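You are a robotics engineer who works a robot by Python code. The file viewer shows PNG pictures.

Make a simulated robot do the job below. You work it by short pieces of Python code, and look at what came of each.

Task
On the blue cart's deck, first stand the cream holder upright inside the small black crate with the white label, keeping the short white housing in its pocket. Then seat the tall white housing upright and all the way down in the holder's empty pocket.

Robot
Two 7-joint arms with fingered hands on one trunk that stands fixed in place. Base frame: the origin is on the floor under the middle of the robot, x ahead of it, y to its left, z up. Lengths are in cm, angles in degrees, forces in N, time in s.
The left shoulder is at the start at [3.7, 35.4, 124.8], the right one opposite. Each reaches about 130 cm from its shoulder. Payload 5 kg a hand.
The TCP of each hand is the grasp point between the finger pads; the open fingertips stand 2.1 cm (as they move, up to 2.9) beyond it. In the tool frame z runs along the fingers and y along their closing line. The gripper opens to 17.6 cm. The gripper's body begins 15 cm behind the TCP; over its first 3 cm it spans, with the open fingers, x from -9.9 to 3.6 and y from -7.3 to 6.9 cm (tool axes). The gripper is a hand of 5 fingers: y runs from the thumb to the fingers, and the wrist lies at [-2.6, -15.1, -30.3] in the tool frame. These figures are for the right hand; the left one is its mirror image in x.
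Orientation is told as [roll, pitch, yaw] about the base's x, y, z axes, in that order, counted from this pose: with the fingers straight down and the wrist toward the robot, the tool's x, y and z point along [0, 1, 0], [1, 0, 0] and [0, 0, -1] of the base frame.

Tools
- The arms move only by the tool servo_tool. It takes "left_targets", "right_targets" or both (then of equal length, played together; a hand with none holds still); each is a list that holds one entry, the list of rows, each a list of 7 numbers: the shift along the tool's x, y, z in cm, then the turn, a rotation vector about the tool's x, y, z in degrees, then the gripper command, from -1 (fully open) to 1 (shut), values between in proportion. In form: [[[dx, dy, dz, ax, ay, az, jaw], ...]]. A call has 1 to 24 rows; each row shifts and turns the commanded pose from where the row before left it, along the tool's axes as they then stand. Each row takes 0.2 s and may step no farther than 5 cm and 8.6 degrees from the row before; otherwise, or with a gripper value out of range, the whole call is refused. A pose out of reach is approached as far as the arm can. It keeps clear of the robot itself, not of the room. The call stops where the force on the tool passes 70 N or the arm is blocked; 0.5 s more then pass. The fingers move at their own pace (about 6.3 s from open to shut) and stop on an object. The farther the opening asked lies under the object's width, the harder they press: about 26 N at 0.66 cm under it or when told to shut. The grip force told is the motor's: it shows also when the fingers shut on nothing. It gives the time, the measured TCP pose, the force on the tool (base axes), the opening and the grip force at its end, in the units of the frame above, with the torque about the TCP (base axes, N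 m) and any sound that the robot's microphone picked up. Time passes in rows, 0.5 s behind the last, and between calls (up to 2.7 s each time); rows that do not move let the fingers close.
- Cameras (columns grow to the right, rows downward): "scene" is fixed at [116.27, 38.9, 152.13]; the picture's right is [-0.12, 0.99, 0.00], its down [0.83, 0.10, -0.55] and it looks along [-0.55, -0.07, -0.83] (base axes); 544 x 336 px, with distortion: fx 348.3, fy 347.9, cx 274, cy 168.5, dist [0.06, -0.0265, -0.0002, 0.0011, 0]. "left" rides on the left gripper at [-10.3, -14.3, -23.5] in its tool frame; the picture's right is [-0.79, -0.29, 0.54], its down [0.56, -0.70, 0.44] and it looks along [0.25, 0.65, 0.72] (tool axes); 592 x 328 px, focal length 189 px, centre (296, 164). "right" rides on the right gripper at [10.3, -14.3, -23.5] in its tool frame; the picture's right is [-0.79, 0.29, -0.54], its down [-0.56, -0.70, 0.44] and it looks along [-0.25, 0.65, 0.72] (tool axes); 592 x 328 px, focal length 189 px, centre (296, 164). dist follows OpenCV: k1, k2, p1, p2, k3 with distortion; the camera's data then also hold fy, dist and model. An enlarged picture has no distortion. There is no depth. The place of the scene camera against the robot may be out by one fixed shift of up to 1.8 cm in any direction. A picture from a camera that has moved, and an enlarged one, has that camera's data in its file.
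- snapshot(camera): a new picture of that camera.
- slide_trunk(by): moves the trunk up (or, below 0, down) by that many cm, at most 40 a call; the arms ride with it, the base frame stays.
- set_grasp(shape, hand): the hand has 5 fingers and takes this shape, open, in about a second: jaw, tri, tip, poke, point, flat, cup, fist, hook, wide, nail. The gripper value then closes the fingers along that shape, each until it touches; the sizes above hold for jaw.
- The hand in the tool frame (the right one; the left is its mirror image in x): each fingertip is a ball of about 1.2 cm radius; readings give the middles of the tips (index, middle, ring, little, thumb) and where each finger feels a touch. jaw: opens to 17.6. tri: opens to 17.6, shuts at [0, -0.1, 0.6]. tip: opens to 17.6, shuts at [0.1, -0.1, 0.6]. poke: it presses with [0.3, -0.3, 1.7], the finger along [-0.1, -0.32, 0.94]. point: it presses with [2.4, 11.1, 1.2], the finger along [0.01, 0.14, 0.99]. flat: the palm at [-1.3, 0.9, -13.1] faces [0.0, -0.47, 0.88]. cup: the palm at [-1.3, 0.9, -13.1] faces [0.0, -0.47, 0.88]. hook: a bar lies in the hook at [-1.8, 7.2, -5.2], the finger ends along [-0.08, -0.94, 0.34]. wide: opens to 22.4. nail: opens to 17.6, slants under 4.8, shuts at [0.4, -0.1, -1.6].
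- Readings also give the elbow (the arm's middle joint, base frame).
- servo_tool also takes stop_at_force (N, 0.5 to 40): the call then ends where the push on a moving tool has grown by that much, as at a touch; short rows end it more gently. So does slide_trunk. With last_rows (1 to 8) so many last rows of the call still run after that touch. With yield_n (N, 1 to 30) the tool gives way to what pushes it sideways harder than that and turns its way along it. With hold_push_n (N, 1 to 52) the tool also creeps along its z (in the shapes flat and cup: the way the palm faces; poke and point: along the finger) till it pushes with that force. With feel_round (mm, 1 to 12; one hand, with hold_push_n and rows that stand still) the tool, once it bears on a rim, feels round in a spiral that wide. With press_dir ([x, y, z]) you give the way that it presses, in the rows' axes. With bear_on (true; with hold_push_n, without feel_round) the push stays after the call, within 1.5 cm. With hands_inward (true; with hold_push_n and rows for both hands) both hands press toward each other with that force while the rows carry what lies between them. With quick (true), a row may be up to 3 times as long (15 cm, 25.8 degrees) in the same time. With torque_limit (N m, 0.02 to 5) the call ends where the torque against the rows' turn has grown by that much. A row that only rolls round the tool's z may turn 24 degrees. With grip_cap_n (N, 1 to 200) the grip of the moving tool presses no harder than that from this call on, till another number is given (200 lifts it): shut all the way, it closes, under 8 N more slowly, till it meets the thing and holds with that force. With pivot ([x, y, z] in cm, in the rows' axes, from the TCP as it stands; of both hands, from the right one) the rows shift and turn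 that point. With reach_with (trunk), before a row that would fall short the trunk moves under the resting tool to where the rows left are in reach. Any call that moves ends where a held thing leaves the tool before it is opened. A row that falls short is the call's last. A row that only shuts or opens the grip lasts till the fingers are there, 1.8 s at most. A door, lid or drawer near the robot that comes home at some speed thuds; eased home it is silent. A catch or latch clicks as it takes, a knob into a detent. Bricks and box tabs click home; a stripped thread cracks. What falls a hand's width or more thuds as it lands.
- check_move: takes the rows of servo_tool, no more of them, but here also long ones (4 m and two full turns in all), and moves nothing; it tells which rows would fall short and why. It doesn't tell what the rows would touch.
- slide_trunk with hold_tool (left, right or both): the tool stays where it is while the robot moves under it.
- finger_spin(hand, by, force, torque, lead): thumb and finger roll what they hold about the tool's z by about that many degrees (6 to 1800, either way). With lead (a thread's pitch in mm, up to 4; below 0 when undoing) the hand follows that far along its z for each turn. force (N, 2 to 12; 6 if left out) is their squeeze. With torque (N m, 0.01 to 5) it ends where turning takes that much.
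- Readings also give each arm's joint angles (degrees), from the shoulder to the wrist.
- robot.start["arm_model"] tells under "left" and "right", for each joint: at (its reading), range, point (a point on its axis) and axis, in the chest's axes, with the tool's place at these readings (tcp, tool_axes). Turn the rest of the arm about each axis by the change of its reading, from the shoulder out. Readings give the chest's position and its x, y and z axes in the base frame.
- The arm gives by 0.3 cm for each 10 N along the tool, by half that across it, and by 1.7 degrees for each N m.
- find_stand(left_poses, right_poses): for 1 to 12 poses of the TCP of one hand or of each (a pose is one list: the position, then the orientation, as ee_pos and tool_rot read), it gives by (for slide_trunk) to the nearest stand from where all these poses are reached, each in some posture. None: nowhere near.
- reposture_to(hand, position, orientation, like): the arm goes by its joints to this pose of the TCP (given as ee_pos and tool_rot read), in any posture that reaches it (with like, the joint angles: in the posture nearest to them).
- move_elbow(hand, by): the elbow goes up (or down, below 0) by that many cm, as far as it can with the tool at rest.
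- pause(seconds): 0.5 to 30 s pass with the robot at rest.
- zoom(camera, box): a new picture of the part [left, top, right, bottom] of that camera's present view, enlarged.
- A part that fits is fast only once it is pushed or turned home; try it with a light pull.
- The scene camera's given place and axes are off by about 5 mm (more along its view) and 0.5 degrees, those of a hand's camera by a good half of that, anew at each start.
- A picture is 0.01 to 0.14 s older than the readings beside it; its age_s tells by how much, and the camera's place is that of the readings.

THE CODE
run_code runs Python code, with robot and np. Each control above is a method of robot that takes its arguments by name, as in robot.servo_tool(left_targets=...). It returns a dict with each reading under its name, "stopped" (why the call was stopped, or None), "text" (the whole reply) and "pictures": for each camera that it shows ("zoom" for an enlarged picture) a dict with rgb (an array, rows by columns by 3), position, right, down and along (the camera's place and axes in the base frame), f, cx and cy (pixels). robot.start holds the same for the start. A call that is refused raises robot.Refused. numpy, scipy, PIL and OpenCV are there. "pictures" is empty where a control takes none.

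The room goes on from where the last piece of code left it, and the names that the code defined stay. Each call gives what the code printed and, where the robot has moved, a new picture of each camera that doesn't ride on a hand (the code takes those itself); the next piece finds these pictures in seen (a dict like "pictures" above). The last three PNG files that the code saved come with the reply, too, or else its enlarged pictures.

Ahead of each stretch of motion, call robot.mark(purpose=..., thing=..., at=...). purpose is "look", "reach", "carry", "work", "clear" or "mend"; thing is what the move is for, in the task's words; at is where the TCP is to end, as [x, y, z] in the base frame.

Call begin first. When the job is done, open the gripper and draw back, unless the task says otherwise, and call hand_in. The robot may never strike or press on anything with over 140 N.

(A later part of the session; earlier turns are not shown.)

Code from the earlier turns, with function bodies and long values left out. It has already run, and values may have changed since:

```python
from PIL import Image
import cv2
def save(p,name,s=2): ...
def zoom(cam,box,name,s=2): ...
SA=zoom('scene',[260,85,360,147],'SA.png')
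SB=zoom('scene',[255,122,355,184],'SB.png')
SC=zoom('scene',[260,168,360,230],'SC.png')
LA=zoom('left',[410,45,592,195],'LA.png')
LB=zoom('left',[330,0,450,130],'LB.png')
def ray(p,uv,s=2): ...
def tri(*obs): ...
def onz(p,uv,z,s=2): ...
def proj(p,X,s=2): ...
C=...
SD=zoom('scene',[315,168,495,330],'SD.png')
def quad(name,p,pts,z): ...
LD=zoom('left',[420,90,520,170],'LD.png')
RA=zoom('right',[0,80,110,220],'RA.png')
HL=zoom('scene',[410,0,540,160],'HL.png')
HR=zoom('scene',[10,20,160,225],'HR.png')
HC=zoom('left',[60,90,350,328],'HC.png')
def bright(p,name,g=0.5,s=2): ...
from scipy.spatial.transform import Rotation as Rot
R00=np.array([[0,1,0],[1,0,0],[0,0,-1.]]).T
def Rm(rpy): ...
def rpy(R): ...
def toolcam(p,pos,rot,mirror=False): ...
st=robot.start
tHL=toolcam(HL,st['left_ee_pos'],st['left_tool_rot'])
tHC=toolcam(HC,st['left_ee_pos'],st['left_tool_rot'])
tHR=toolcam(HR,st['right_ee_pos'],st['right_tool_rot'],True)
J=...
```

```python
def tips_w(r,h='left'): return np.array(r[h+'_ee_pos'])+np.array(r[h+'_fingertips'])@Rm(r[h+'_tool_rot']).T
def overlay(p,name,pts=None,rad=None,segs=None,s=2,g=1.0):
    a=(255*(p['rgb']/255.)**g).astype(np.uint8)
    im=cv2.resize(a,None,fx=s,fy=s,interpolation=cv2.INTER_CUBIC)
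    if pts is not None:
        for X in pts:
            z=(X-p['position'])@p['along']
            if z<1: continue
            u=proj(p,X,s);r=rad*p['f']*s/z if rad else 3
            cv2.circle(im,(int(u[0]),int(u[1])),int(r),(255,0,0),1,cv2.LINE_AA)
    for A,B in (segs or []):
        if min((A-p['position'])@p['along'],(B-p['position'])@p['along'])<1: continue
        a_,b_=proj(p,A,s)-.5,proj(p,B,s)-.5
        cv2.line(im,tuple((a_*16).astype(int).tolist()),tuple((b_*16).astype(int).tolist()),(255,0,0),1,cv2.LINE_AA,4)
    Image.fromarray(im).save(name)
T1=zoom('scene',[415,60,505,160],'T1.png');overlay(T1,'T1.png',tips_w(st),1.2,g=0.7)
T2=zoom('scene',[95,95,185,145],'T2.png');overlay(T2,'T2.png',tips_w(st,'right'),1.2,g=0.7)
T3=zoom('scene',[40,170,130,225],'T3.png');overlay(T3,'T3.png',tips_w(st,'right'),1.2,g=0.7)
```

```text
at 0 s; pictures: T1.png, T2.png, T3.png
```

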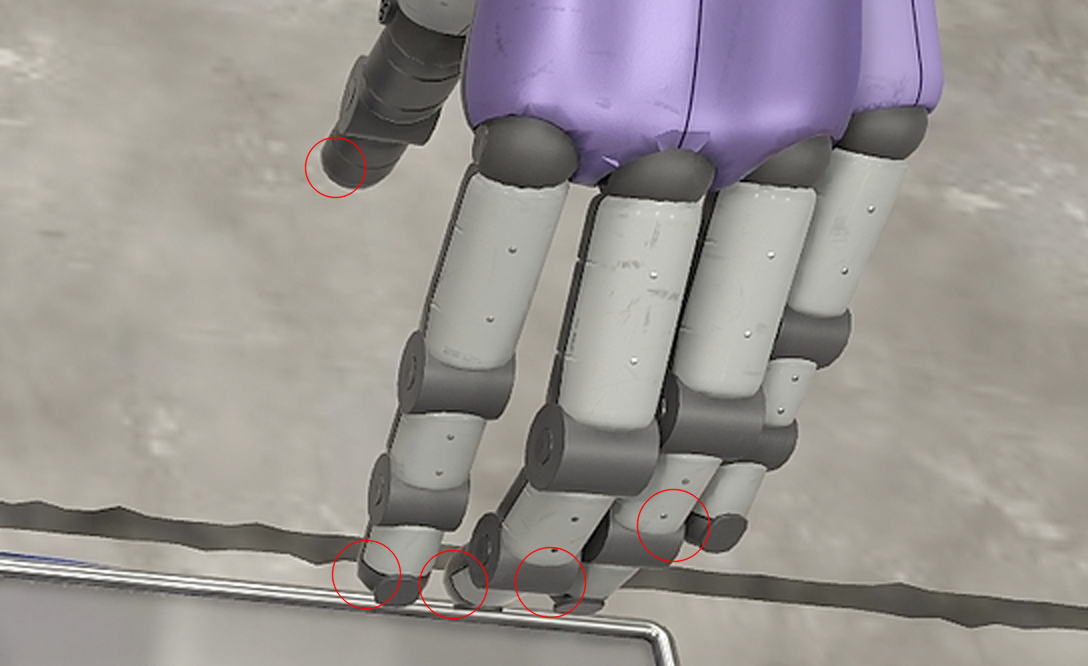

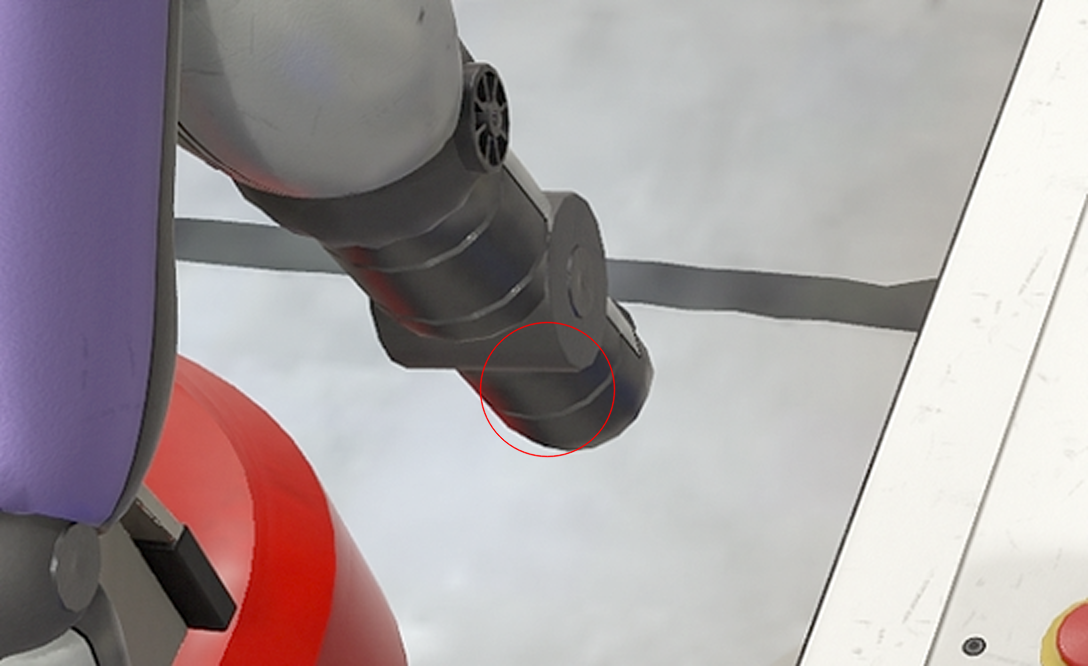

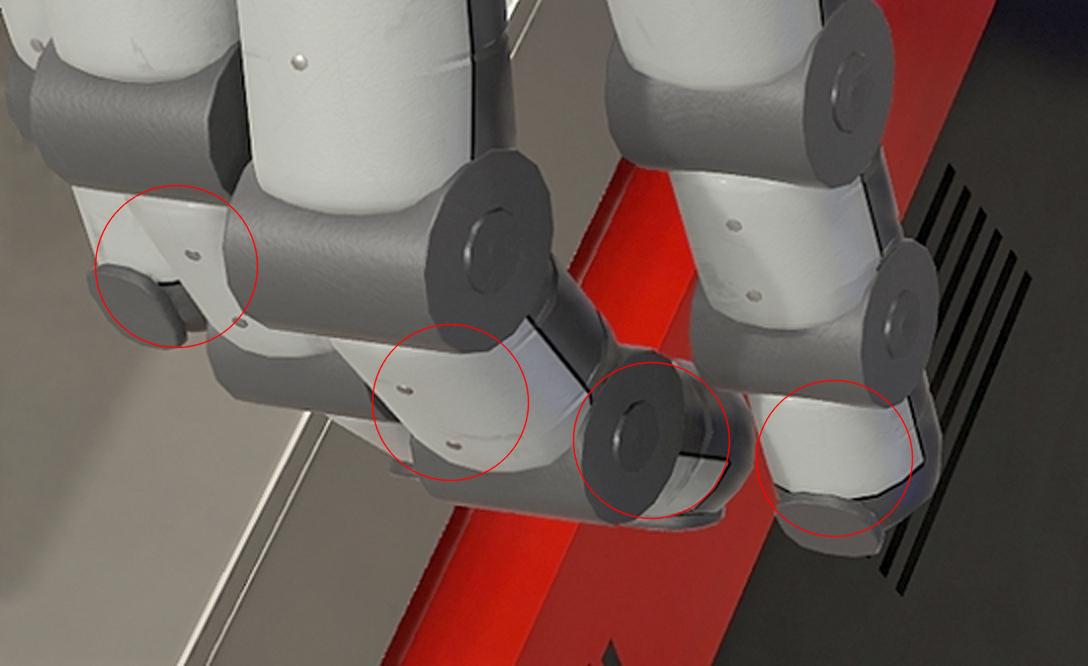

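```python
from scipy.optimize import least_squares
def corr(p,c):
    A=np.array([p['right'],p['down'],p['along']]).T
    q=dict(p);q['position']=np.array(p['position'])+A@c[:3]
    B=A@Rot.from_rotvec(np.radians(c[3:])).as_matrix()
    q['right'],q['down'],q['along']=B.T;return q
tl,tr=tips_w(st),tips_w(st,'right')
known=[('s',T1,(355,154),tl[4]),('s',T1,(394,565),tl[0]),('s',T1,(480,573),tl[1]),('s',T2,(577,372),tr[4]),('s',T3,(858,455),tr[0]),('s',T3,(670,437),tr[1])]
def box(cx,cy,a,su,sv,z,i,j):
    a=np.radians(a);return np.array([cx+i*su/2*np.cos(a)-j*sv/2*np.sin(a),cy+i*su/2*np.sin(a)+j*sv/2*np.cos(a),z])
names=dict(deck=65,hx=54.6,hy=39,ha=26.5,hl=13.1,hw=10.6,hz=73,px=58.3,py=38.8,pl=4.8,pw=5.8,qx=50.7,qy=38.7,sx=50.9,sy=38.7,sa=27,il=3.2,iw=4.2,sz=86.8,tx=72.9,ty=42,ta=15.5,cx=82.7,cy=64.4,ca=-24.6,cw=19.8,cl=29.7,cz=79.7)
def obs0(m):
    sh=lambda i,j:box(m['sx'],m['sy'],m['sa'],m['il'],m['iw'],m['sz'],i,j)
    ta=lambda i,j:box(m['tx'],m['ty'],m['ta'],m['iw'],m['il'],m['deck']+27,i,j)
    tb=lambda i,j:box(m['tx'],m['ty'],m['ta'],5.25,4.25,m['deck']+.1,i,j)
    ho=lambda i,j:box(m['hx'],m['hy'],m['ha'],m['hl'],m['hw'],m['hz']-.1,i,j)
    po=lambda i,j:box(m['px'],m['py'],m['ha'],m['pl'],m['pw'],m['hz'],i,j)
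    p2=lambda i,j:box(m['qx'],m['qy'],m['ha'],m['pl'],m['pw'],m['hz'],i,j)
    cr=lambda i,j,z=None:box(m['cx'],m['cy'],m['ca'],m['cw'],m['cl'],z or m['cz'],i,j)
    O=[];sg={'-':-1,'+':1}
    for k,(a,b) in C.items():
        f={'sh':sh,'ta':ta,'ho':ho,'po':po,'p2':p2,'tb':tb,'cr':cr}[k[:2]];X=f(sg[k[2]],sg[k[3]]);w=.05 if k[:2] in('sh','ta','po','p2') else .15
        if k[:2]!='cr':O.append(('s',a[0],a[1],X,w))
        O.append(('l',b[0],b[1],X,w))
    O+=[('s',SD,(382,22),cr(-1,-1),.1),('s',SD,(895,268),cr(-1,1),.1),('s',SD,(793,603),cr(1,1),.1),('s',SD,(229,291),cr(1,-1),.1),
    ('s',SB,(410,475),ho(1,-1),.15),('l',LA,(893,553),ho(-1,1),.15),('l',LA,(541,361),po(1,1),.05),('s',SB,(375,72),p2(-1,-1),.05),('s',SB,(440,205),p2(1,-1),.05),('l',LA,(880,513),p2(-1,1),.05),
    ('s',SC,(388,415),tb(-1,-1),.15),('s',SC,(430,599),tb(1,-1),.15),('l',LB,(683,612),tb(-1,1),.15),('l',LB,(742,553),tb(-1,-1),.15),('r',RA,(217,570),tb(-1,-1),.15),('r',RA,(316,455),tb(1,-1),.15),('r',RA,(58,542),tb(-1,1),.15)]
    return O
def resid_obs(cs,O):
    r=[]
    for c,p,uv,X,w in O:
        q=corr(p,cs[c]);z=(X-q['position'])@q['along']
        r+=list((proj(q,X)-uv)/2/q['f']*z/w)
    return r
def prior(cs): return list(cs['s']/[1,1,1.2,.4,.4,.4])+list(cs['l']/[.25,.25,.35,.25,.25,.25])+list(cs['r']/[.25,.25,.35,.25,.25,.25])
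def unpack(x,names): return {'s':x[:6],'l':x[6:12],'r':x[12:18]},dict(zip(names,x[18:]))
def f(x):
    cs,m=unpack(x,names)
    return np.array(resid_obs(cs,obs0(m)+[k+(.15,) for k in known])+prior(cs))
sol=least_squares(f,np.r_[np.zeros(18),list(names.values())],loss='soft_l1')
CS,M=unpack(sol.x,names);sd=np.sqrt(np.diag(np.linalg.inv(sol.jac.T@sol.jac)))
print(CS,np.sqrt(np.mean(sol.fun**2)));print({k:(round(float(v),2),round(float(s),2)) for (k,v),s in zip(M.items(),sd[18:])})
tHL=toolcam(corr(HL,CS['s']),st['left_ee_pos'],st['left_tool_rot']);tHC=toolcam(corr(HC,CS['l']),st['left_ee_pos'],st['left_tool_rot'])
tHR=toolcam(corr(HR,CS['s']),st['right_ee_pos'],st['right_tool_rot'],True)
for k,(a,b) in J.items(): print(k,*tri((tHL,a),(tHR,b)))
print('tbase',*tri((tHL,(692,152)),(tHR,(360,188)),(tHC,(575,255))))
print('tMCP',*tri((tHL,(635,262)),(tHR,(415,275)),(tHC,(775,410))))
print('tIP',*tri((tHL,(610,310)),(tHR,(445,310)),(tHC,(850,475))))
for uv in [(545,325),(500,390),(460,465),(400,530),(340,578),(280,613)]:
    o,d=ray(tHC,uv);print(uv,[ (o+d*(x-o[0])/d[0]).round(1).tolist() for x in (-2,0,2,5,9)])
```

```text
{'s': array([-0.48, -0.09,  0.6 , -0.24, -0.1 ,  0.06]), 'l': array([-0.16,  0.08, -0.33,  0.21,  0.03,  0.22]), 'r': array([-0.04, -0.23,  0.02,  0.1 , -0.01,  0.2 ])} 0.5865959472290314
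{'deck': (64.84, 0.19), 'hx': (54.58, 0.19), 'hy': (38.45, 0.1), 'ha': (26.57, 0.29), 'hl': (13.2, 0.14), 'hw': (10.7, 0.15), 'hz': (72.33, 0.22), 'px': (58.45, 0.17), 'py': (38.23, 0.08), 'pl': (4.81, 0.04), 'pw': (5.81, 0.04), 'qx': (50.92, 0.19), 'qy': (38.08, 0.08), 'sx': (51.05, 0.18), 'sy': (38.1, 0.08), 'sa': (26.99, 0.42), 'il': (3.24, 0.03), 'iw': (4.19, 0.04), 'sz': (86.24, 0.18), 'tx': (73.29, 0.14), 'ty': (41.38, 0.09), 'ta': (15.07, 0.45), 'cx': (82.89, 0.14), 'cy': (63.58, 0.12), 'ca': (-24.53, 0.21), 'cw': (19.67, 0.13), 'cl': (29.46, 0.13), 'cz': (79.53, 0.24)}
iMCP [ -1.74   5.07 -13.54] [0.08, 0.08]
iPIP [-1.21  7.74 -6.2 ] [0.04, 0.04]
iDIP [-0.76  8.85 -1.51] [0.02, 0.02]
mMCP [  1.44   6.59 -14.3 ] [0.01, 0.01]
rMCP [  5.17   5.47 -14.26] [0.07, 0.07]
lMCP [  8.11   4.29 -14.94] [0.0, 0.0]
mPIP [ 1.78 11.32 -7.51] [0.01, 0.01]
rPIP [ 5.52  9.97 -7.93] [0.04, 0.04]
lPIP [ 7.88  7.51 -9.4 ] [0.03, 0.03]
mDIP [ 2.37 10.9  -1.52] [0.06, 0.06]
ttip [ -0.04 -10.04   0.28] [0.06, 0.06]
tbase [ -1.79  -4.99 -17.1 ] [0.15, 0.14, 0.28]
tMCP [-0.83 -7.13 -8.39] [0.25, 0.07, 0.26]
tIP [-0.28 -8.79 -3.44] [0.13, 0.07, 0.19]
(545, 325) [[-2.0, -7.7, -18.3], [0.0, -6.0, -16.9], [2.0, -4.4, -15.6], [5.0, -2.0, -13.5], [9.0, 1.3, -10.8]]
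(500, 390) [[-2.0, -9.2, -19.0], [0.0, -8.0, -17.9], [2.0, -6.7, -16.7], [5.0, -4.8, -14.9], [9.0, -2.4, -12.6]]
(460, 465) [[-2.0, -10.5, -19.5], [0.0, -9.6, -18.5], [2.0, -8.6, -17.4], [5.0, -7.2, -15.8], [9.0, -5.4, -13.7]]
(400, 530) [[-2.0, -11.4, -20.1], [0.0, -10.7, -19.2], [2.0, -9.9, -18.3], [5.0, -8.8, -17.0], [9.0, -7.4, -15.1]]
(340, 578) [[-2.0, -11.9, -20.7], [0.0, -11.3, -19.9], [2.0, -10.7, -19.1], [5.0, -9.8, -17.9], [9.0, -8.6, -16.4]]
(280, 613) [[-2.0, -12.2, -21.1], [0.0, -11.6, -20.4], [2.0, -11.1, -19.8], [5.0, -10.3, -18.8], [9.0, -9.2, -17.4]]
at 0 s; pictures: none, as the robot has not moved
```

```python
def Rgrasp(yaw,beta,gam):
    # lean toward the index side by beta, toward the finger side by gam
    return Rm([0,0,yaw])@Rot.from_euler('y',beta,degrees=True).as_matrix()@Rot.from_euler('x',gam,degrees=True).as_matrix()
def hand_caps(w):
    s=(17.6-w)/2
    A=np.array
    F=[[(-1.7,4.6,-13.5),(-1.2,7.4-.35*s,-6.2),(-1,8.8-.8*s,-1.7),(-1.1,10-s,.6)],
       [(1.5,5.8,-13.8),(1.8,11-.35*s,-7.3+.2*s),(2,10.8-.8*s,-1.7),(1.9,10-s,.7)],
       [(5.1,4.9,-14),(5.4,9.7-.35*s,-7.8+.2*s),(5,10.2-.8*s,-2.5),(4.8,10.1-s,0)],
       [(8.1,3.9,-14.8),(7.9,7.3-.35*s,-9.3+.2*s),(7.7,8.8-.8*s,-5.6),(7.5,9.8-s*.9,-3.)],
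       [(-1.8,-5,-17.1),(-.8,-7.1+.45*s,-8.4),(-.3,-8.8+.75*s,-3.4),(0,-10.2+s,.4)]]
    Rr=[[1.8,1.6,1.4,1.25]]*4+[[2.4,2.0,1.6,1.3]]
    S=[]
    for f_,r_ in zip(F,Rr):
        for i in range(3):
            for t in np.linspace(0,1,6): S.append(np.r_[A(f_[i])*(1-t)+A(f_[i+1])*t,r_[i]*(1-t)+r_[i+1]*t])
    return A(S)
def sdbox(Pw,c,a,half):
    q=(Pw-c)@Rot.from_euler('z',a,degrees=True).as_matrix();d=np.abs(q)-half
    return np.linalg.norm(np.maximum(d,0),axis=-1)+np.minimum(d.max(-1),0)
for beta in (10,15,20,25,30):
  for gam in (0,5,10,15):
    R=Rgrasp(0,beta,gam);dt=1.5
    tp=np.array([[-1.1,7.9,.6],[1.9,7.9,.7],[4.8,8,0],[7.5,7.9,-3],[0,-8.1,.4]])@R.T
    T=np.array([-(tp[0,0]+tp[4,0])/2,0.0,-dt-tp[4,2]])
    cor=np.array([[u,v,13.9] for u in(-5.5,-1.1) for v in(-1.43,3.97)]);ct=(cor-T)@R
    cl=((ct-[1.3,.9,-13.1])@[0,-.47,.88]).min()
    S=hand_caps(13.4);W=S[:,:3]@R.T+T
    c2=(sdbox(W,np.array([-3.3,1.27,6.95]),0,np.array([2.2,2.7,6.95]))-S[:,3]).min()
    print(beta,gam,'palm %.1f thumb %.1f'%(cl,c2),'tip z',(tp+T)[:,2],'v',(tp+T)[:,1],'top',ct[2],ct[3])
```

```text
10 0 palm -0.7 thumb -1.0 tip z [-1.89 -1.47 -0.27  3.15 -1.5 ] v [-0.98  1.99  4.73  6.87  0.07] top [  1.2   -1.2  -15.03] [  6.52  -1.2  -14.09]
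10 5 palm -0.5 thumb -1.3 tip z [-3.26 -2.84 -1.66  1.76 -1.5 ] v [-0.86  2.11  4.85  6.99 -0.05] top [  1.32  -2.61 -15.54] [  6.64  -2.53 -14.61]
10 10 palm -0.1 thumb -1.6 tip z [-4.62 -4.2  -3.03  0.36 -1.5 ] v [-0.74  2.23  4.97  7.11 -0.18] top [  1.44  -4.11 -15.92] [  6.76  -3.95 -15.  ]
10 15 palm 0.4 thumb -1.7 tip z [-5.96 -5.53 -4.39 -1.04 -1.5 ] v [-0.63  2.34  5.09  7.24 -0.3 ] top [  1.56  -5.7  -16.15] [  6.88  -5.46 -15.24]
15 0 palm -0.6 thumb -0.6 tip z [-1.98 -1.3   0.13  3.73 -1.5 ] v [-0.91  2.02  4.64  6.47  0.1 ] top [  2.5   -1.2  -14.87] [  7.72  -1.2  -13.47]
15 5 palm -0.4 thumb -0.9 tip z [-3.32 -2.64 -1.23  2.37 -1.5 ] v [-0.73  2.19  4.82  6.65 -0.08] top [  2.68  -2.59 -15.36] [  7.9   -2.47 -13.97]
15 10 palm 0.0 thumb -1.1 tip z [-4.66 -3.98 -2.58  0.99 -1.5 ] v [-0.55  2.37  5.    6.83 -0.26] top [  2.86  -4.08 -15.72] [  8.07  -3.83 -14.34]
15 15 palm 0.6 thumb -1.2 tip z [-5.97 -5.29 -3.91 -0.39 -1.5 ] v [-0.38  2.54  5.17  7.02 -0.44] top [  3.03  -5.64 -15.92] [  8.25  -5.28 -14.57]
20 0 palm -0.3 thumb -0.3 tip z [-2.06 -1.13  0.52  4.26 -1.5 ] v [-0.83  2.02  4.51  6.02  0.14] top [  3.79  -1.2  -14.61] [  8.87  -1.2  -12.76]
20 5 palm -0.1 thumb -0.5 tip z [-3.37 -2.44 -0.8   2.94 -1.5 ] v [-0.59  2.26  4.75  6.26 -0.11] top [  4.02  -2.57 -15.07] [  9.1   -2.41 -13.23]
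20 10 palm 0.3 thumb -0.7 tip z [-4.67 -3.74 -2.12  1.6  -1.5 ] v [-0.36  2.49  4.99  6.51 -0.35] top [  4.25  -4.02 -15.39] [  9.32  -3.7  -13.57]
20 15 palm 0.9 thumb -0.9 tip z [-5.95 -5.01 -3.41  0.26 -1.5 ] v [-0.14  2.72  5.22  6.76 -0.58] top [  4.47  -5.54 -15.57] [  9.55  -5.07 -13.78]
25 0 palm -0.0 thumb -0.1 tip z [-2.15 -0.97  0.89  4.75 -1.5 ] v [-0.74  2.02  4.35  5.53  0.17] top [  5.06  -1.2  -14.23] [  9.95  -1.2  -11.95]
25 5 palm 0.2 thumb -0.3 tip z [-3.41 -2.23 -0.38  3.48 -1.5 ] v [-0.45  2.31  4.64  5.83 -0.13] top [  5.33  -2.53 -14.65] [ 10.22  -2.33 -12.38]
25 10 palm 0.7 thumb -0.4 tip z [-4.66 -3.48 -1.65  2.19 -1.5 ] v [-0.17  2.59  4.94  6.13 -0.43] top [  5.6   -3.94 -14.94] [ 10.49  -3.54 -12.69]
25 15 palm 1.2 thumb -0.5 tip z [-5.89 -4.71 -2.9   0.89 -1.5 ] v [ 0.11  2.87  5.23  6.44 -0.72] top [  5.87  -5.41 -15.08] [ 10.76  -4.82 -12.87]
30 0 palm 0.4 thumb 0.1 tip z [-2.22 -0.81  1.25  5.19 -1.5 ] v [-0.65  2.    4.16  5.    0.2 ] top [  6.29  -1.2  -13.75] [ 10.96  -1.2  -11.05]
30 5 palm 0.7 thumb -0.1 tip z [-3.43 -2.02  0.03  3.98 -1.5 ] v [-0.31  2.34  4.51  5.35 -0.15] top [  6.59  -2.48 -14.12] [ 11.27  -2.25 -11.43]
30 10 palm 1.1 thumb -0.2 tip z [-4.63 -3.21 -1.18  2.74 -1.5 ] v [ 0.03  2.68  4.85  5.7  -0.51] top [  6.9   -3.84 -14.36] [ 11.58  -3.37 -11.7 ]
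30 15 palm 1.7 thumb -0.3 tip z [-5.8  -4.39 -2.37  1.51 -1.5 ] v [ 0.36  3.01  5.19  6.07 -0.86] top [  7.2   -5.25 -14.47] [ 11.88  -4.55 -11.86]
at 0 s; pictures: none, as the robot has not moved
```

```python
def evalg(beta,gam,v0,dt,psi=0,verbose=False):
    R=Rgrasp(psi,beta,gam)
    tp=np.array([[-1.1,7.8,.6],[1.9,7.8,.7],[4.8,7.9,0],[7.5,7.9,-3],[0,-8.0,.4]])@R.T
    T=np.array([-(tp[0,0]+tp[4,0])/2-.1,v0,-dt-tp[4,2]])
    cor=np.array([[u,v,13.9] for u in(-5.5,-1.1) for v in(-1.43,3.97)]);ct=(cor-T)@R
    cl=((ct-[1.3,.9,-13.1])@[0,-.47,.88]).min()
    S=hand_caps(13.4);W=S[:,:3]@R.T+T
    c2=(sdbox(W,np.array([-3.3,1.27,6.95]),0,np.array([2.2,2.7,6.95]))-S[:,3]).min()
    S=hand_caps(15.6);W=S[:,:3]@R.T+T
    rim=6.8;dz=np.maximum(W[:,2]-rim,0);ok=dz<S[:,3];rr=np.sqrt(S[ok,3]**2-dz[ok]**2)
    ext=[(W[ok,0]-rr).min(),(W[ok,0]+rr).max(),(W[ok,1]-rr).min(),max(5.35,(W[ok,1]+rr).max())]
    return cl,c2,ext,tp+T,T,R
for beta in (15,20,25,30):
  for gam in (8,12,15):
    for v0 in (-.8,-1.5):
        cl,c2,ext,tp,T,R=evalg(beta,gam,v0,1.3)
        print(beta,gam,v0,'palm %.1f thumb %.1f'%(cl,c2),'ext',np.array(ext),'w %.1f'%(ext[3]-ext[2]),'z',tp[:,2],'v',tp[:,1])
cSD=corr(SD,CS['s'])
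crI=quad('crate inner',cSD,[(392,49),(863,277),(774,558),(267,282)],M['cz'])
quad('crate floor',cSD,[(351,165),(744,366)],65.2)
```

```text
15 8 -0.8 palm 0.1 thumb -0.3 ext [-10.4   13.2   -6.47   7.25] w 13.7 z [-3.9  -3.22 -1.81  1.76 -1.3 ] v [-1.43  1.5   4.12  5.96 -0.99]
15 8 -1.5 palm 0.3 thumb 0.3 ext [-10.4   13.2   -7.17   6.55] w 13.7 z [-3.9  -3.22 -1.81  1.76 -1.3 ] v [-2.13  0.8   3.42  5.26 -1.69]
15 12 -0.8 palm 0.5 thumb -0.4 ext [-10.28  13.6   -6.77   7.41] w 14.2 z [-4.95 -4.26 -2.87  0.66 -1.3 ] v [-1.29  1.63  4.26  6.11 -1.13]
15 12 -1.5 palm 0.6 thumb 0.2 ext [-10.28  13.6   -7.47   6.71] w 14.2 z [-4.95 -4.26 -2.87  0.66 -1.3 ] v [-1.99  0.93  3.56  5.41 -1.83]
15 15 -0.8 palm 0.8 thumb -0.5 ext [-10.16  13.85  -6.78   7.54] w 14.3 z [-5.72 -5.04 -3.66 -0.16 -1.3 ] v [-1.19  1.73  4.37  6.22 -1.24]
15 15 -1.5 palm 1.0 thumb 0.1 ext [-10.16  13.85  -7.48   6.84] w 14.3 z [-5.72 -5.04 -3.66 -0.16 -1.3 ] v [-1.89  1.03  3.67  5.52 -1.94]
20 8 -0.8 palm 0.4 thumb -0.0 ext [-10.4   13.2   -7.41   6.91] w 14.3 z [-3.93 -3.   -1.37  2.35 -1.3 ] v [-1.26  1.59  4.09  5.61 -1.05]
20 8 -1.5 palm 0.6 thumb 0.5 ext [-10.4   13.2   -8.11   6.21] w 14.3 z [-3.93 -3.   -1.37  2.35 -1.3 ] v [-1.96  0.89  3.39  4.91 -1.75]
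20 12 -0.8 palm 0.8 thumb -0.1 ext [-10.28  13.6   -7.71   7.13] w 14.8 z [-4.95 -4.01 -2.4   1.28 -1.3 ] v [-1.08  1.77  4.27  5.81 -1.24]
20 12 -1.5 palm 1.0 thumb 0.5 ext [-10.28  13.6   -8.41   6.43] w 14.8 z [-4.95 -4.01 -2.4   1.28 -1.3 ] v [-1.78  1.07  3.57  5.11 -1.94]
20 15 -0.8 palm 1.1 thumb -0.1 ext [-10.16  13.85  -8.03   7.29] w 15.3 z [-5.7  -4.77 -3.16  0.48 -1.3 ] v [-0.94  1.91  4.41  5.96 -1.38]
20 15 -1.5 palm 1.3 thumb 0.5 ext [-10.16  13.85  -8.73   6.59] w 15.3 z [-5.7  -4.77 -3.16  0.48 -1.3 ] v [-1.64  1.21  3.71  5.26 -2.08]
25 8 -0.8 palm 0.8 thumb 0.3 ext [-10.4   13.2   -8.59   6.52] w 15.1 z [-3.94 -2.76 -0.92  2.92 -1.3 ] v [-1.09  1.67  4.01  5.21 -1.1 ]
25 8 -1.5 palm 1.1 thumb 0.7 ext [-10.4   13.2   -9.29   5.82] w 15.1 z [-3.94 -2.76 -0.92  2.92 -1.3 ] v [-1.79  0.97  3.31  4.51 -1.8 ]
25 12 -0.8 palm 1.2 thumb 0.2 ext [-10.28  13.6   -8.92   6.79] w 15.7 z [-4.92 -3.74 -1.91  1.89 -1.3 ] v [-0.86  1.9   4.24  5.45 -1.34]
25 12 -1.5 palm 1.4 thumb 0.7 ext [-10.28  13.6   -9.62   6.09] w 15.7 z [-4.92 -3.74 -1.91  1.89 -1.3 ] v [-1.56  1.2   3.54  4.75 -2.04]
25 15 -0.8 palm 1.6 thumb 0.2 ext [-10.16  13.85  -9.1    7.  ] w 16.1 z [-5.65 -4.47 -2.65  1.12 -1.3 ] v [-0.7   2.06  4.41  5.64 -1.51]
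25 15 -1.5 palm 1.8 thumb 0.7 ext [-10.16  13.85  -9.8    6.3 ] w 16.1 z [-5.65 -4.47 -2.65  1.12 -1.3 ] v [-1.4   1.36  3.71  4.94 -2.21]
30 8 -0.8 palm 1.3 thumb 0.4 ext [-10.4   13.2   -9.7    6.08] w 15.8 z [-3.93 -2.51 -0.47  3.45 -1.3 ] v [-0.91  1.73  3.91  4.76 -1.16]
30 8 -1.5 palm 1.6 thumb 0.9 ext [-10.4   13.2  -10.4    5.38] w 15.8 z [-3.93 -2.51 -0.47  3.45 -1.3 ] v [-1.61  1.03  3.21  4.06 -1.86]
30 12 -0.8 palm 1.7 thumb 0.4 ext [-10.28  13.6  -10.11   6.4 ] w 16.5 z [-4.86 -3.45 -1.42  2.47 -1.3 ] v [-0.65  2.    4.18  5.05 -1.44]
30 12 -1.5 palm 2.0 thumb 0.9 ext [-10.28  13.6  -10.81   5.7 ] w 16.5 z [-4.86 -3.45 -1.42  2.47 -1.3 ] v [-1.35  1.3   3.48  4.35 -2.14]
30 15 -0.8 palm 2.0 thumb 0.4 ext [-10.16  13.85 -10.2    6.65] w 16.8 z [-5.56 -4.14 -2.13  1.73 -1.3 ] v [-0.45  2.19  4.38  5.27 -1.64]
30 15 -1.5 palm 2.3 thumb 0.9 ext [-10.16  13.85 -10.9    5.95] w 16.8 z [-5.56 -4.14 -2.13  1.73 -1.3 ] v [-1.15  1.49  3.68  4.57 -2.34]
crate inner centre [82.84 63.61 79.53]
    [69.61 54.82 79.53] len 26.90 ang 65.4
    [80.8  79.28 79.53] len 16.71 ang -24.6
    [95.98 72.32 79.53] len 26.69 ang -114.3
    [84.99 48.   79.53] len 16.82 ang 156.1
crate floor centre [75.28 67.14 65.2 ]
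    [69.86 55.22 65.2 ] len 26.19 ang 65.6
    [80.7  79.06 65.2 ] len 26.19 ang -114.4
at 0 s; pictures: none, as the robot has not moved
```

```python
def Rz(a): return Rot.from_euler('z',a,degrees=True).as_matrix()
Hc=np.array([M['hx'],M['hy'],M['hz']]);Ha=M['ha']
cLD=corr(LD,CS['l'])
for dz in (0,.3,.6,1,1.5,2,3):
    print(dz,[ (onz(cLD,q,M['hz']-dz)-Hc)@Rz(Ha) for q in [(296,360),(400,202),(412,203)]])
cl,c2,ext,tp,Tg,Rg=evalg(19,8,-1.8,1.35);print(cl,c2,ext,tp,Tg)
Pg=Hc+Rz(Ha)@Tg;RG=Rz(Ha)@Rg;print('grasp',Pg,rpy(RG))
Ca=65.5;Cc=np.array([82.85,63.6,0])
Hp=Cc+Rz(Ca)@np.array([-1.3,1.15,0])+[0,0,M['hz']+.4]
Pp=Hp+Rz(Ca)@Tg;RP=Rz(Ca)@Rg;print('place',Pp,rpy(RP))
def rows_between(p0,R0,poses):
    rows=[]
    for p,R,g in poses:
        rows.append([float(v) for v in np.r_[R0.T@(p-p0),np.degrees(Rot.from_matrix(R0.T@R).as_rotvec()),g]]);p0,R0=p,R
    return rows
p0,Rr0=np.array(st['left_ee_pos']),Rm(st['left_tool_rot'])
up=lambda d:np.array([0,0,d])
r=robot.check_move(left_targets=[rows_between(p0,Rr0,[(Pg+up(22),RG,-1),(Pg,RG,-1),(Pg+up(18),RG,-1),(Pp+up(18),RP,-1),(Pp,RP,-1),(Pp+up(25),RP,-1)])]);print(r['text'])
print(robot.find_stand(left_poses=[list(Pg)+list(rpy(RG)),list(Pp)+list(rpy(RP)),[73,41,89,0,0,15],[86,65,90,0,0,-24.5],[86,65,108,0,0,-24.5]])['text'])
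for n,(P_,R_) in dict(g=(Pg,RG),p=(Pp,RP)).items(): print(n,'wrist',P_+R_@[2.6,-15.1,-30.3],'cam',P_+R_@[-10.3,-14.3,-23.5])
```

```text
0 [array([6.83, 2.94, 0.  ]), array([ 6.81, -1.88,  0.  ]), array([ 6.57, -1.91,  0.  ])]
0.3 [array([ 6.92,  2.76, -0.3 ]), array([ 6.9, -2.1, -0.3]), array([ 6.66, -2.12, -0.3 ])]
0.6 [array([ 7.  ,  2.58, -0.6 ]), array([ 6.98, -2.31, -0.6 ]), array([ 6.74, -2.34, -0.6 ])]
1 [array([ 7.12,  2.34, -1.  ]), array([ 7.1, -2.6, -1. ]), array([ 6.86, -2.62, -1.  ])]
1.5 [array([ 7.27,  2.05, -1.5 ]), array([ 7.25, -2.95, -1.5 ]), array([ 7.  , -2.98, -1.5 ])]
2 [array([ 7.42,  1.75, -2.  ]), array([ 7.4 , -3.31, -2.  ]), array([ 7.15, -3.34, -2.  ])]
3 [array([ 7.71,  1.16, -3.  ]), array([ 7.69, -4.02, -3.  ]), array([ 7.44, -4.05, -3.  ])]
0.5960610113898104 0.7222762024708953 [np.float64(-10.397522115452283), np.float64(13.20309730626838), np.float64(-8.198480852594102), np.float64(5.977452008024605)] [[ 7.71 -2.29 -3.97]
 [ 7.7   0.58 -3.09]
 [ 7.89  3.1  -1.51]
 [ 8.31  4.68  2.18]
 [-7.91 -2.03 -1.35]] [ 0.07 -1.8  -2.03]
grasp [55.44 36.87 70.3 ] [19.17  7.56 29.19]
place [82.93 62.21 70.7 ] [19.17  7.56 68.12]
every row is in reach
left fingertips at the last pose, as now bent (base frame): [[87.2, 71.1, 93.6], [84.6, 72.2, 94.5], [82.3, 73.4, 96.1], [81.0, 74.2, 100.0], [78.9, 53.0, 96.8]]
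by: -20.0
g wrist [ 49.42  24.92 101.51] cam [53.74 15.93 90.84]
p wrist [ 85.75  49.13 101.91] cam [94.76 44.85 91.24]
at 0 s; pictures: scene
```

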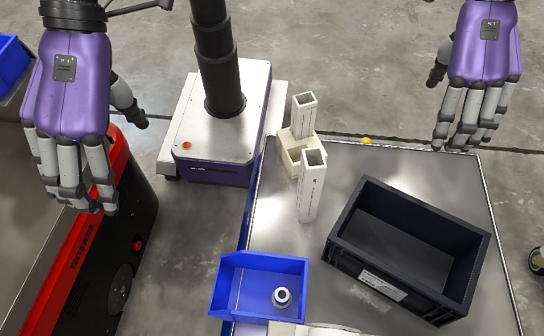

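```python
from scipy.spatial.transform import Slerp
from scipy.ndimage import gaussian_filter1d
def gcmd(w): return float(np.clip(1-2*w/17.6,-1,1))
def path(way,step=4.0,astep=6.5,round_cm=0,ease=True):
    # way: list of (p,R,g); returns the poses of the rows
    Ps=np.array([w[0] for w in way],float);Rs=Rot.from_matrix([w[1] for w in way]);G=np.array([w[2] for w in way],float)
    seg=np.maximum(np.linalg.norm(np.diff(Ps,axis=0),axis=1)/step,np.degrees((Rs[:-1].inv()*Rs[1:]).magnitude())/astep)+1e-6
    s=np.r_[0,np.cumsum(seg)];N=600;ss=np.linspace(0,s[-1],N)
    PP=np.stack([np.interp(ss,s,Ps[:,i]) for i in range(3)],1)
    if round_cm:
        pad=np.vstack([2*PP[0]-PP[:0:-1],PP,2*PP[-1]-PP[-2::-1]])
        PP=gaussian_filter1d(pad,round_cm/step/s[-1]*N,axis=0)[N-1:2*N-1]
    n=int(np.ceil(s[-1]+(1.9 if ease else 0)));wt=np.ones(n)
    if ease and n>=4: wt[[0,-1]]=.35;wt[[1,-2]]=.72
    t=np.clip(np.cumsum(wt)/wt.sum()*s[-1],0,s[-1]);sl=Slerp(s,Rs)
    return [(np.array([np.interp(a,ss,PP[:,i]) for i in range(3)]),sl(a).as_matrix(),float(np.interp(a,s,G))) for a in t]
last=st
def pose(r=None):
    r=r or last;return np.array(r['left_ee_pos']),Rm(r['left_tool_rot'])
def show(r):
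    print('\n'.join(l for l in r['text'].split('\n') if not l.startswith(('right_','chest axes'))))
def go(poses,frm=None,**k):
    global last
    rows=rows_between(*(frm or pose()),poses)
    last=robot.servo_tool(left_targets=[rows],**k);show(last);return last
OB={'tall':(np.array([M['tx'],M['ty'],M['deck']+13.5]),M['ta'],np.array([2.7,2.2,13.5])),
    'short':(np.array([M['sx'],M['sy'],M['sz']-10]),M['sa'],np.array([2.2,2.7,10])),
    'holder':(Hc-up(3.75),Ha,np.array([6.6,5.35,3.75]))}
def clear(poses,obs=OB):
    out={}
    for k,o in obs.items():
        v=[]
        for p,R,g in poses:
            S=hand_caps((1-g)*8.8);S=np.vstack([S,[-10.3,-14.3,-23.5,4.5],[2.6,-15.1,-30.3,7],[2.6,-9,-25,6.5]])
            v.append((sdbox(S[:,:3]@R.T+p,*o)-S[:,3]).min())
        out[k]=np.array(v).round(1)
    return out
g0=gcmd(15.8)
pa=path([(p0,Rr0,-1),(np.array([53.8,50,91.5]),Slerp([0,1],Rot.from_matrix([Rr0,RG]))(.65).as_matrix(),g0),(Pg+up(19),RG,g0)],round_cm=4)
print(len(pa),clear(pa))
pd=path([(Pg+up(19),RG,g0),(Pg,RG,g0)],step=2);print(clear(pd))
```

```text
11 {'tall': array([24.8, 22.7, 19.6, 16.6, 13.8, 11.1,  8.6,  6.6,  5. ,  3.9,  3.7]), 'short': array([26.5, 23.8, 20. , 16.5, 13.1,  9.8,  6.6,  4.2,  3.8,  4. ,  4.1]), 'holder': array([25.5, 23.9, 21.9, 20.2, 18.8, 17.6, 16.6, 15.7, 14.8, 14.1, 13.8])}
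{'tall': array([3.4, 2.9, 2.8, 2.8, 2.8, 2.8, 2.8, 2.8, 2.8, 2.8, 2.8, 2.8]), 'short': array([3.7, 2.9, 2.1, 1.5, 1.3, 1.3, 1.3, 1.3, 1.3, 1.3, 1.3, 1.3]), 'holder': array([13.1, 11.8, 10. ,  8.2,  6.4,  4.6,  3. ,  1.6,  0.9,  0.3,  0.2,  0.1])}
at 0 s; pictures: none, as the robot has not moved
```

```python
g0=gcmd(16.6)
robot.mark(purpose='reach',thing='cream holder',at=[float(v) for v in Pg])
pa=path([(p0,Rr0,-1),(np.array([53.8,50,91.5]),Slerp([0,1],Rot.from_matrix([Rr0,RG]))(.65).as_matrix(),g0),(Pg+up(19),RG,g0)],round_cm=4)
r1=go(pa)
L1=robot.snapshot(camera='left')['pictures']['left']
def boxsegs(c,a,half):
    V=[c+Rz(a)@(np.array([i,j,k])*half) for i in(-1,1) for j in(-1,1) for k in(-1,1)]
    return [(V[i],V[j]) for i in range(8) for j in range(i) if bin(i^j).count('1')==1]
segs=sum([boxsegs(*o) for o in OB.values()],[])
overlay(corr(L1,CS['l']),'L1.png',tips_w(r1),1.2,segs)
S1=zoom('scene',[200,20,400,230],'S1.png');overlay(corr(S1,CS['s']),'S1.png',tips_w(r1),1.2,segs)
```

```text
time_s: 4.6
left_ee_pos: [55.35, 36.9, 89.35]
left_tool_rot: [19.3, 7.5, 28.9]
left_wrist_force: [-0.1, -0.5, 0.1]
left_wrist_torque: [0.06, -0.04, -0.02]
left_grip_width: 16.39
left_gripper_force: 0.0
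left_shape: jaw
left_fingertips: [[-1.06, 9.61, 0.73], [1.88, 9.68, 0.66], [4.79, 9.67, -0.02], [7.5, 9.45, -3.13], [0.0, -9.76, 0.44]]
left_joint angles: [88.0, 48.4, -88.7, 132.7, 61.2, -116.3, 100.1]
left_elbow: [39.47, 70.27, 121.07]
left joints allow a turn about the tool's z of: [260.0, -60.0]
trunk travel left (down, up): [-40.7, 39.4]
chest position: [3.47, -0.06, 124.9]
at 5 s; pictures: scene, L1.png, S1.png
```

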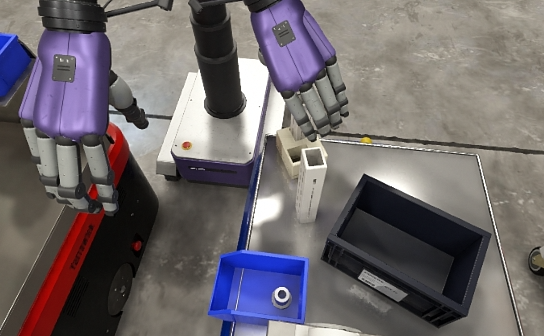

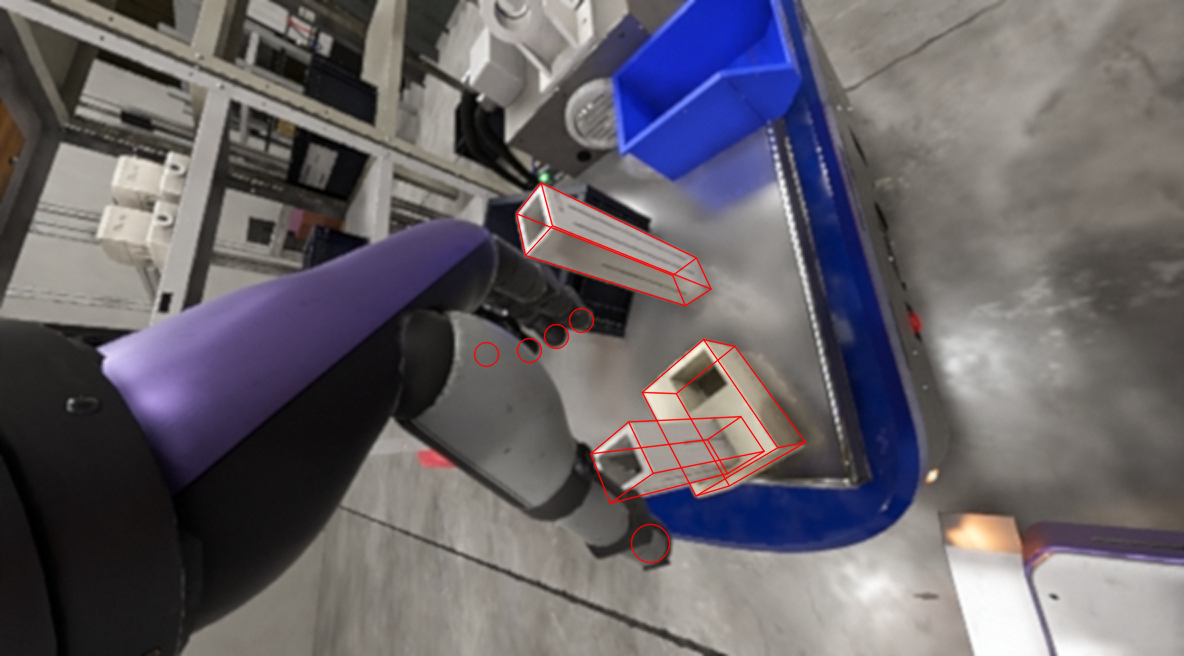

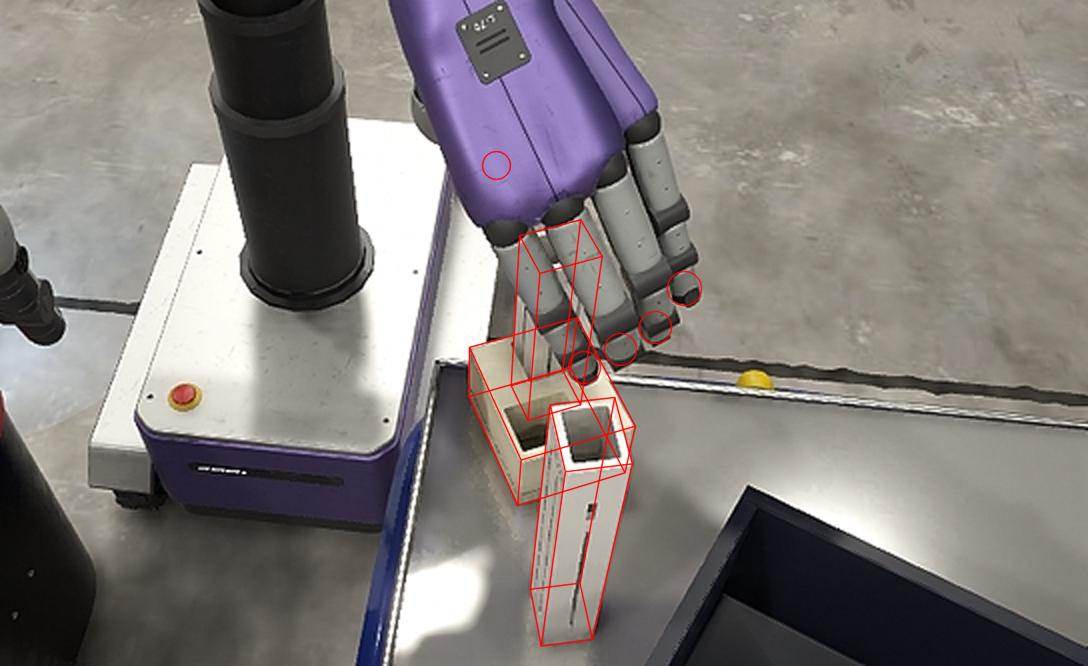

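```python
L1A=zoom('left',[285,160,415,260],'L1A.png');overlay(corr(L1A,CS['l']),'L1A.png',tips_w(r1),1.2,segs)
L1B=zoom('left',[250,82,365,160],'L1B.png');overlay(corr(L1B,CS['l']),'L1B.png',tips_w(r1),1.2,segs)
pd=path([(*pose(),g0),(Pg,RG,g0)],step=3)
print(robot.check_move(left_targets=[rows_between(*pose(),pd+[(Pg+up(18),RG,g0),(Pp+up(18),RP,g0),(Pp,RP,g0)])])['text'])
```

```text
every row is in reach
left fingertips at the last pose, as now bent (base frame): [[86.9, 70.7, 68.5], [84.4, 72.0, 69.4], [82.2, 73.2, 71.0], [80.8, 74.0, 74.8], [79.1, 53.4, 71.5]]
at 5 s; pictures: scene, L1A.png, L1B.png
```

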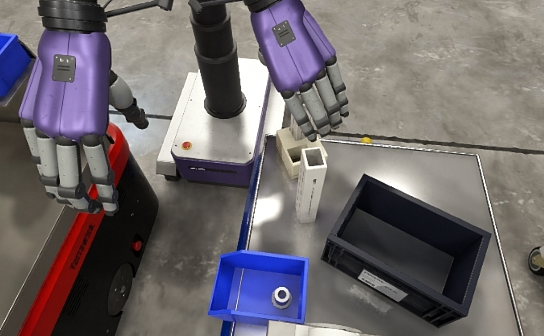

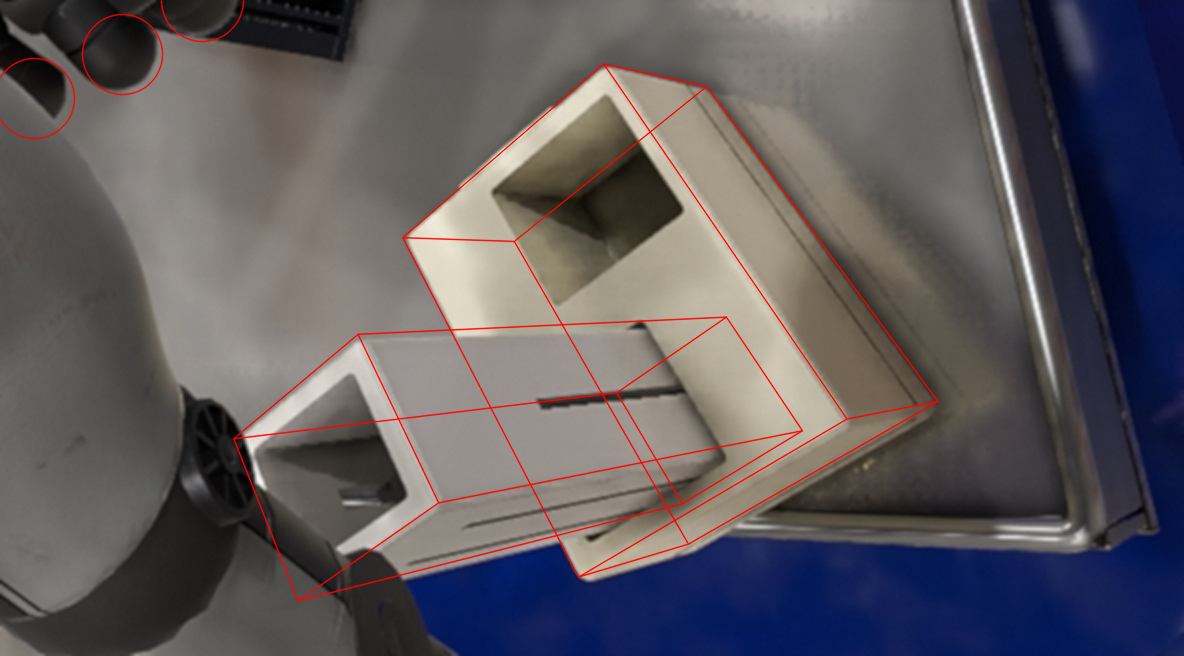

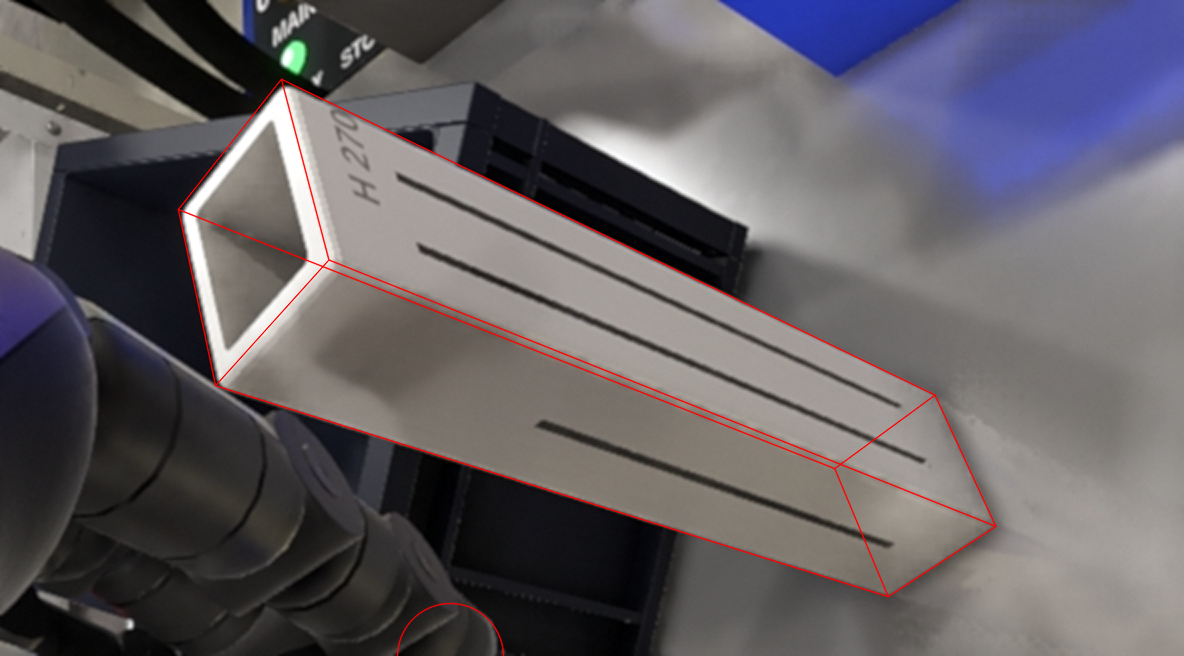

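```python
r2=go(path([(*pose(),g0),(Pg+up(4.5),RG,g0)],step=2.2))
if not r2['stopped'] and np.linalg.norm(pose()[0]-Pg-up(4.5))<.4:
    r2=go(path([(*pose(),g0),(Pg,RG,g0)],step=.5,ease=False),stop_at_force=3)
L2=robot.snapshot(camera='left')['pictures']['left']
L2A=zoom('left',[130,120,420,300],'L2A.png');overlay(corr(L2A,CS['l']),'L2A.png',tips_w(r2),1.2,segs,g=.7)
S2=zoom('scene',[220,60,380,200],'S2.png');overlay(corr(S2,CS['s']),'S2.png',tips_w(r2),1.2,segs)
```

```text
time_s: 6.8
left_ee_pos: [55.4, 36.81, 74.88]
left_tool_rot: [19.4, 7.8, 29.6]
left_wrist_force: [0.8, -0.1, 0.1]
left_wrist_torque: [0.01, 0.06, -0.01]
left_grip_width: 16.39
left_gripper_force: 0.0
left_shape: jaw
left_fingertips: [[-1.06, 9.61, 0.73], [1.88, 9.68, 0.66], [4.79, 9.67, -0.02], [7.5, 9.45, -3.13], [0.0, -9.76, 0.44]]
left_joint angles: [91.1, 44.6, -111.9, 127.6, 52.8, -100.6, 109.2]
left_elbow: [41.44, 68.03, 121.69]
left joints allow a turn about the tool's z of: [260.0, -70.0]
trunk travel left (down, up): [-40.7, 39.4]
chest position: [3.44, 0.06, 124.93]
time_s: 9.2
left_ee_pos: [55.46, 36.85, 70.1]
left_tool_rot: [18.9, 7.2, 28.9]
left_wrist_force: [1.1, 0.1, 0.2]
left_wrist_torque: [0.0, 0.0, -0.03]
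left_grip_width: 16.39
left_gripper_force: 0.0
left_shape: jaw
left_fingertips: [[-1.06, 9.61, 0.73], [1.88, 9.68, 0.66], [4.79, 9.67, -0.02], [7.5, 9.45, -3.13], [0.0, -9.76, 0.44]]
left_joint angles: [87.6, 43.8, -114.3, 125.4, 47.9, -97.9, 110.5]
left_elbow: [41.6, 67.6, 119.31]
left joints allow a turn about the tool's z of: [260.0, -70.0]
trunk travel left (down, up): [-40.7, 39.4]
chest position: [3.43, 0.08, 124.96]
at 9 s; pictures: scene, L2A.png, S2.png
```

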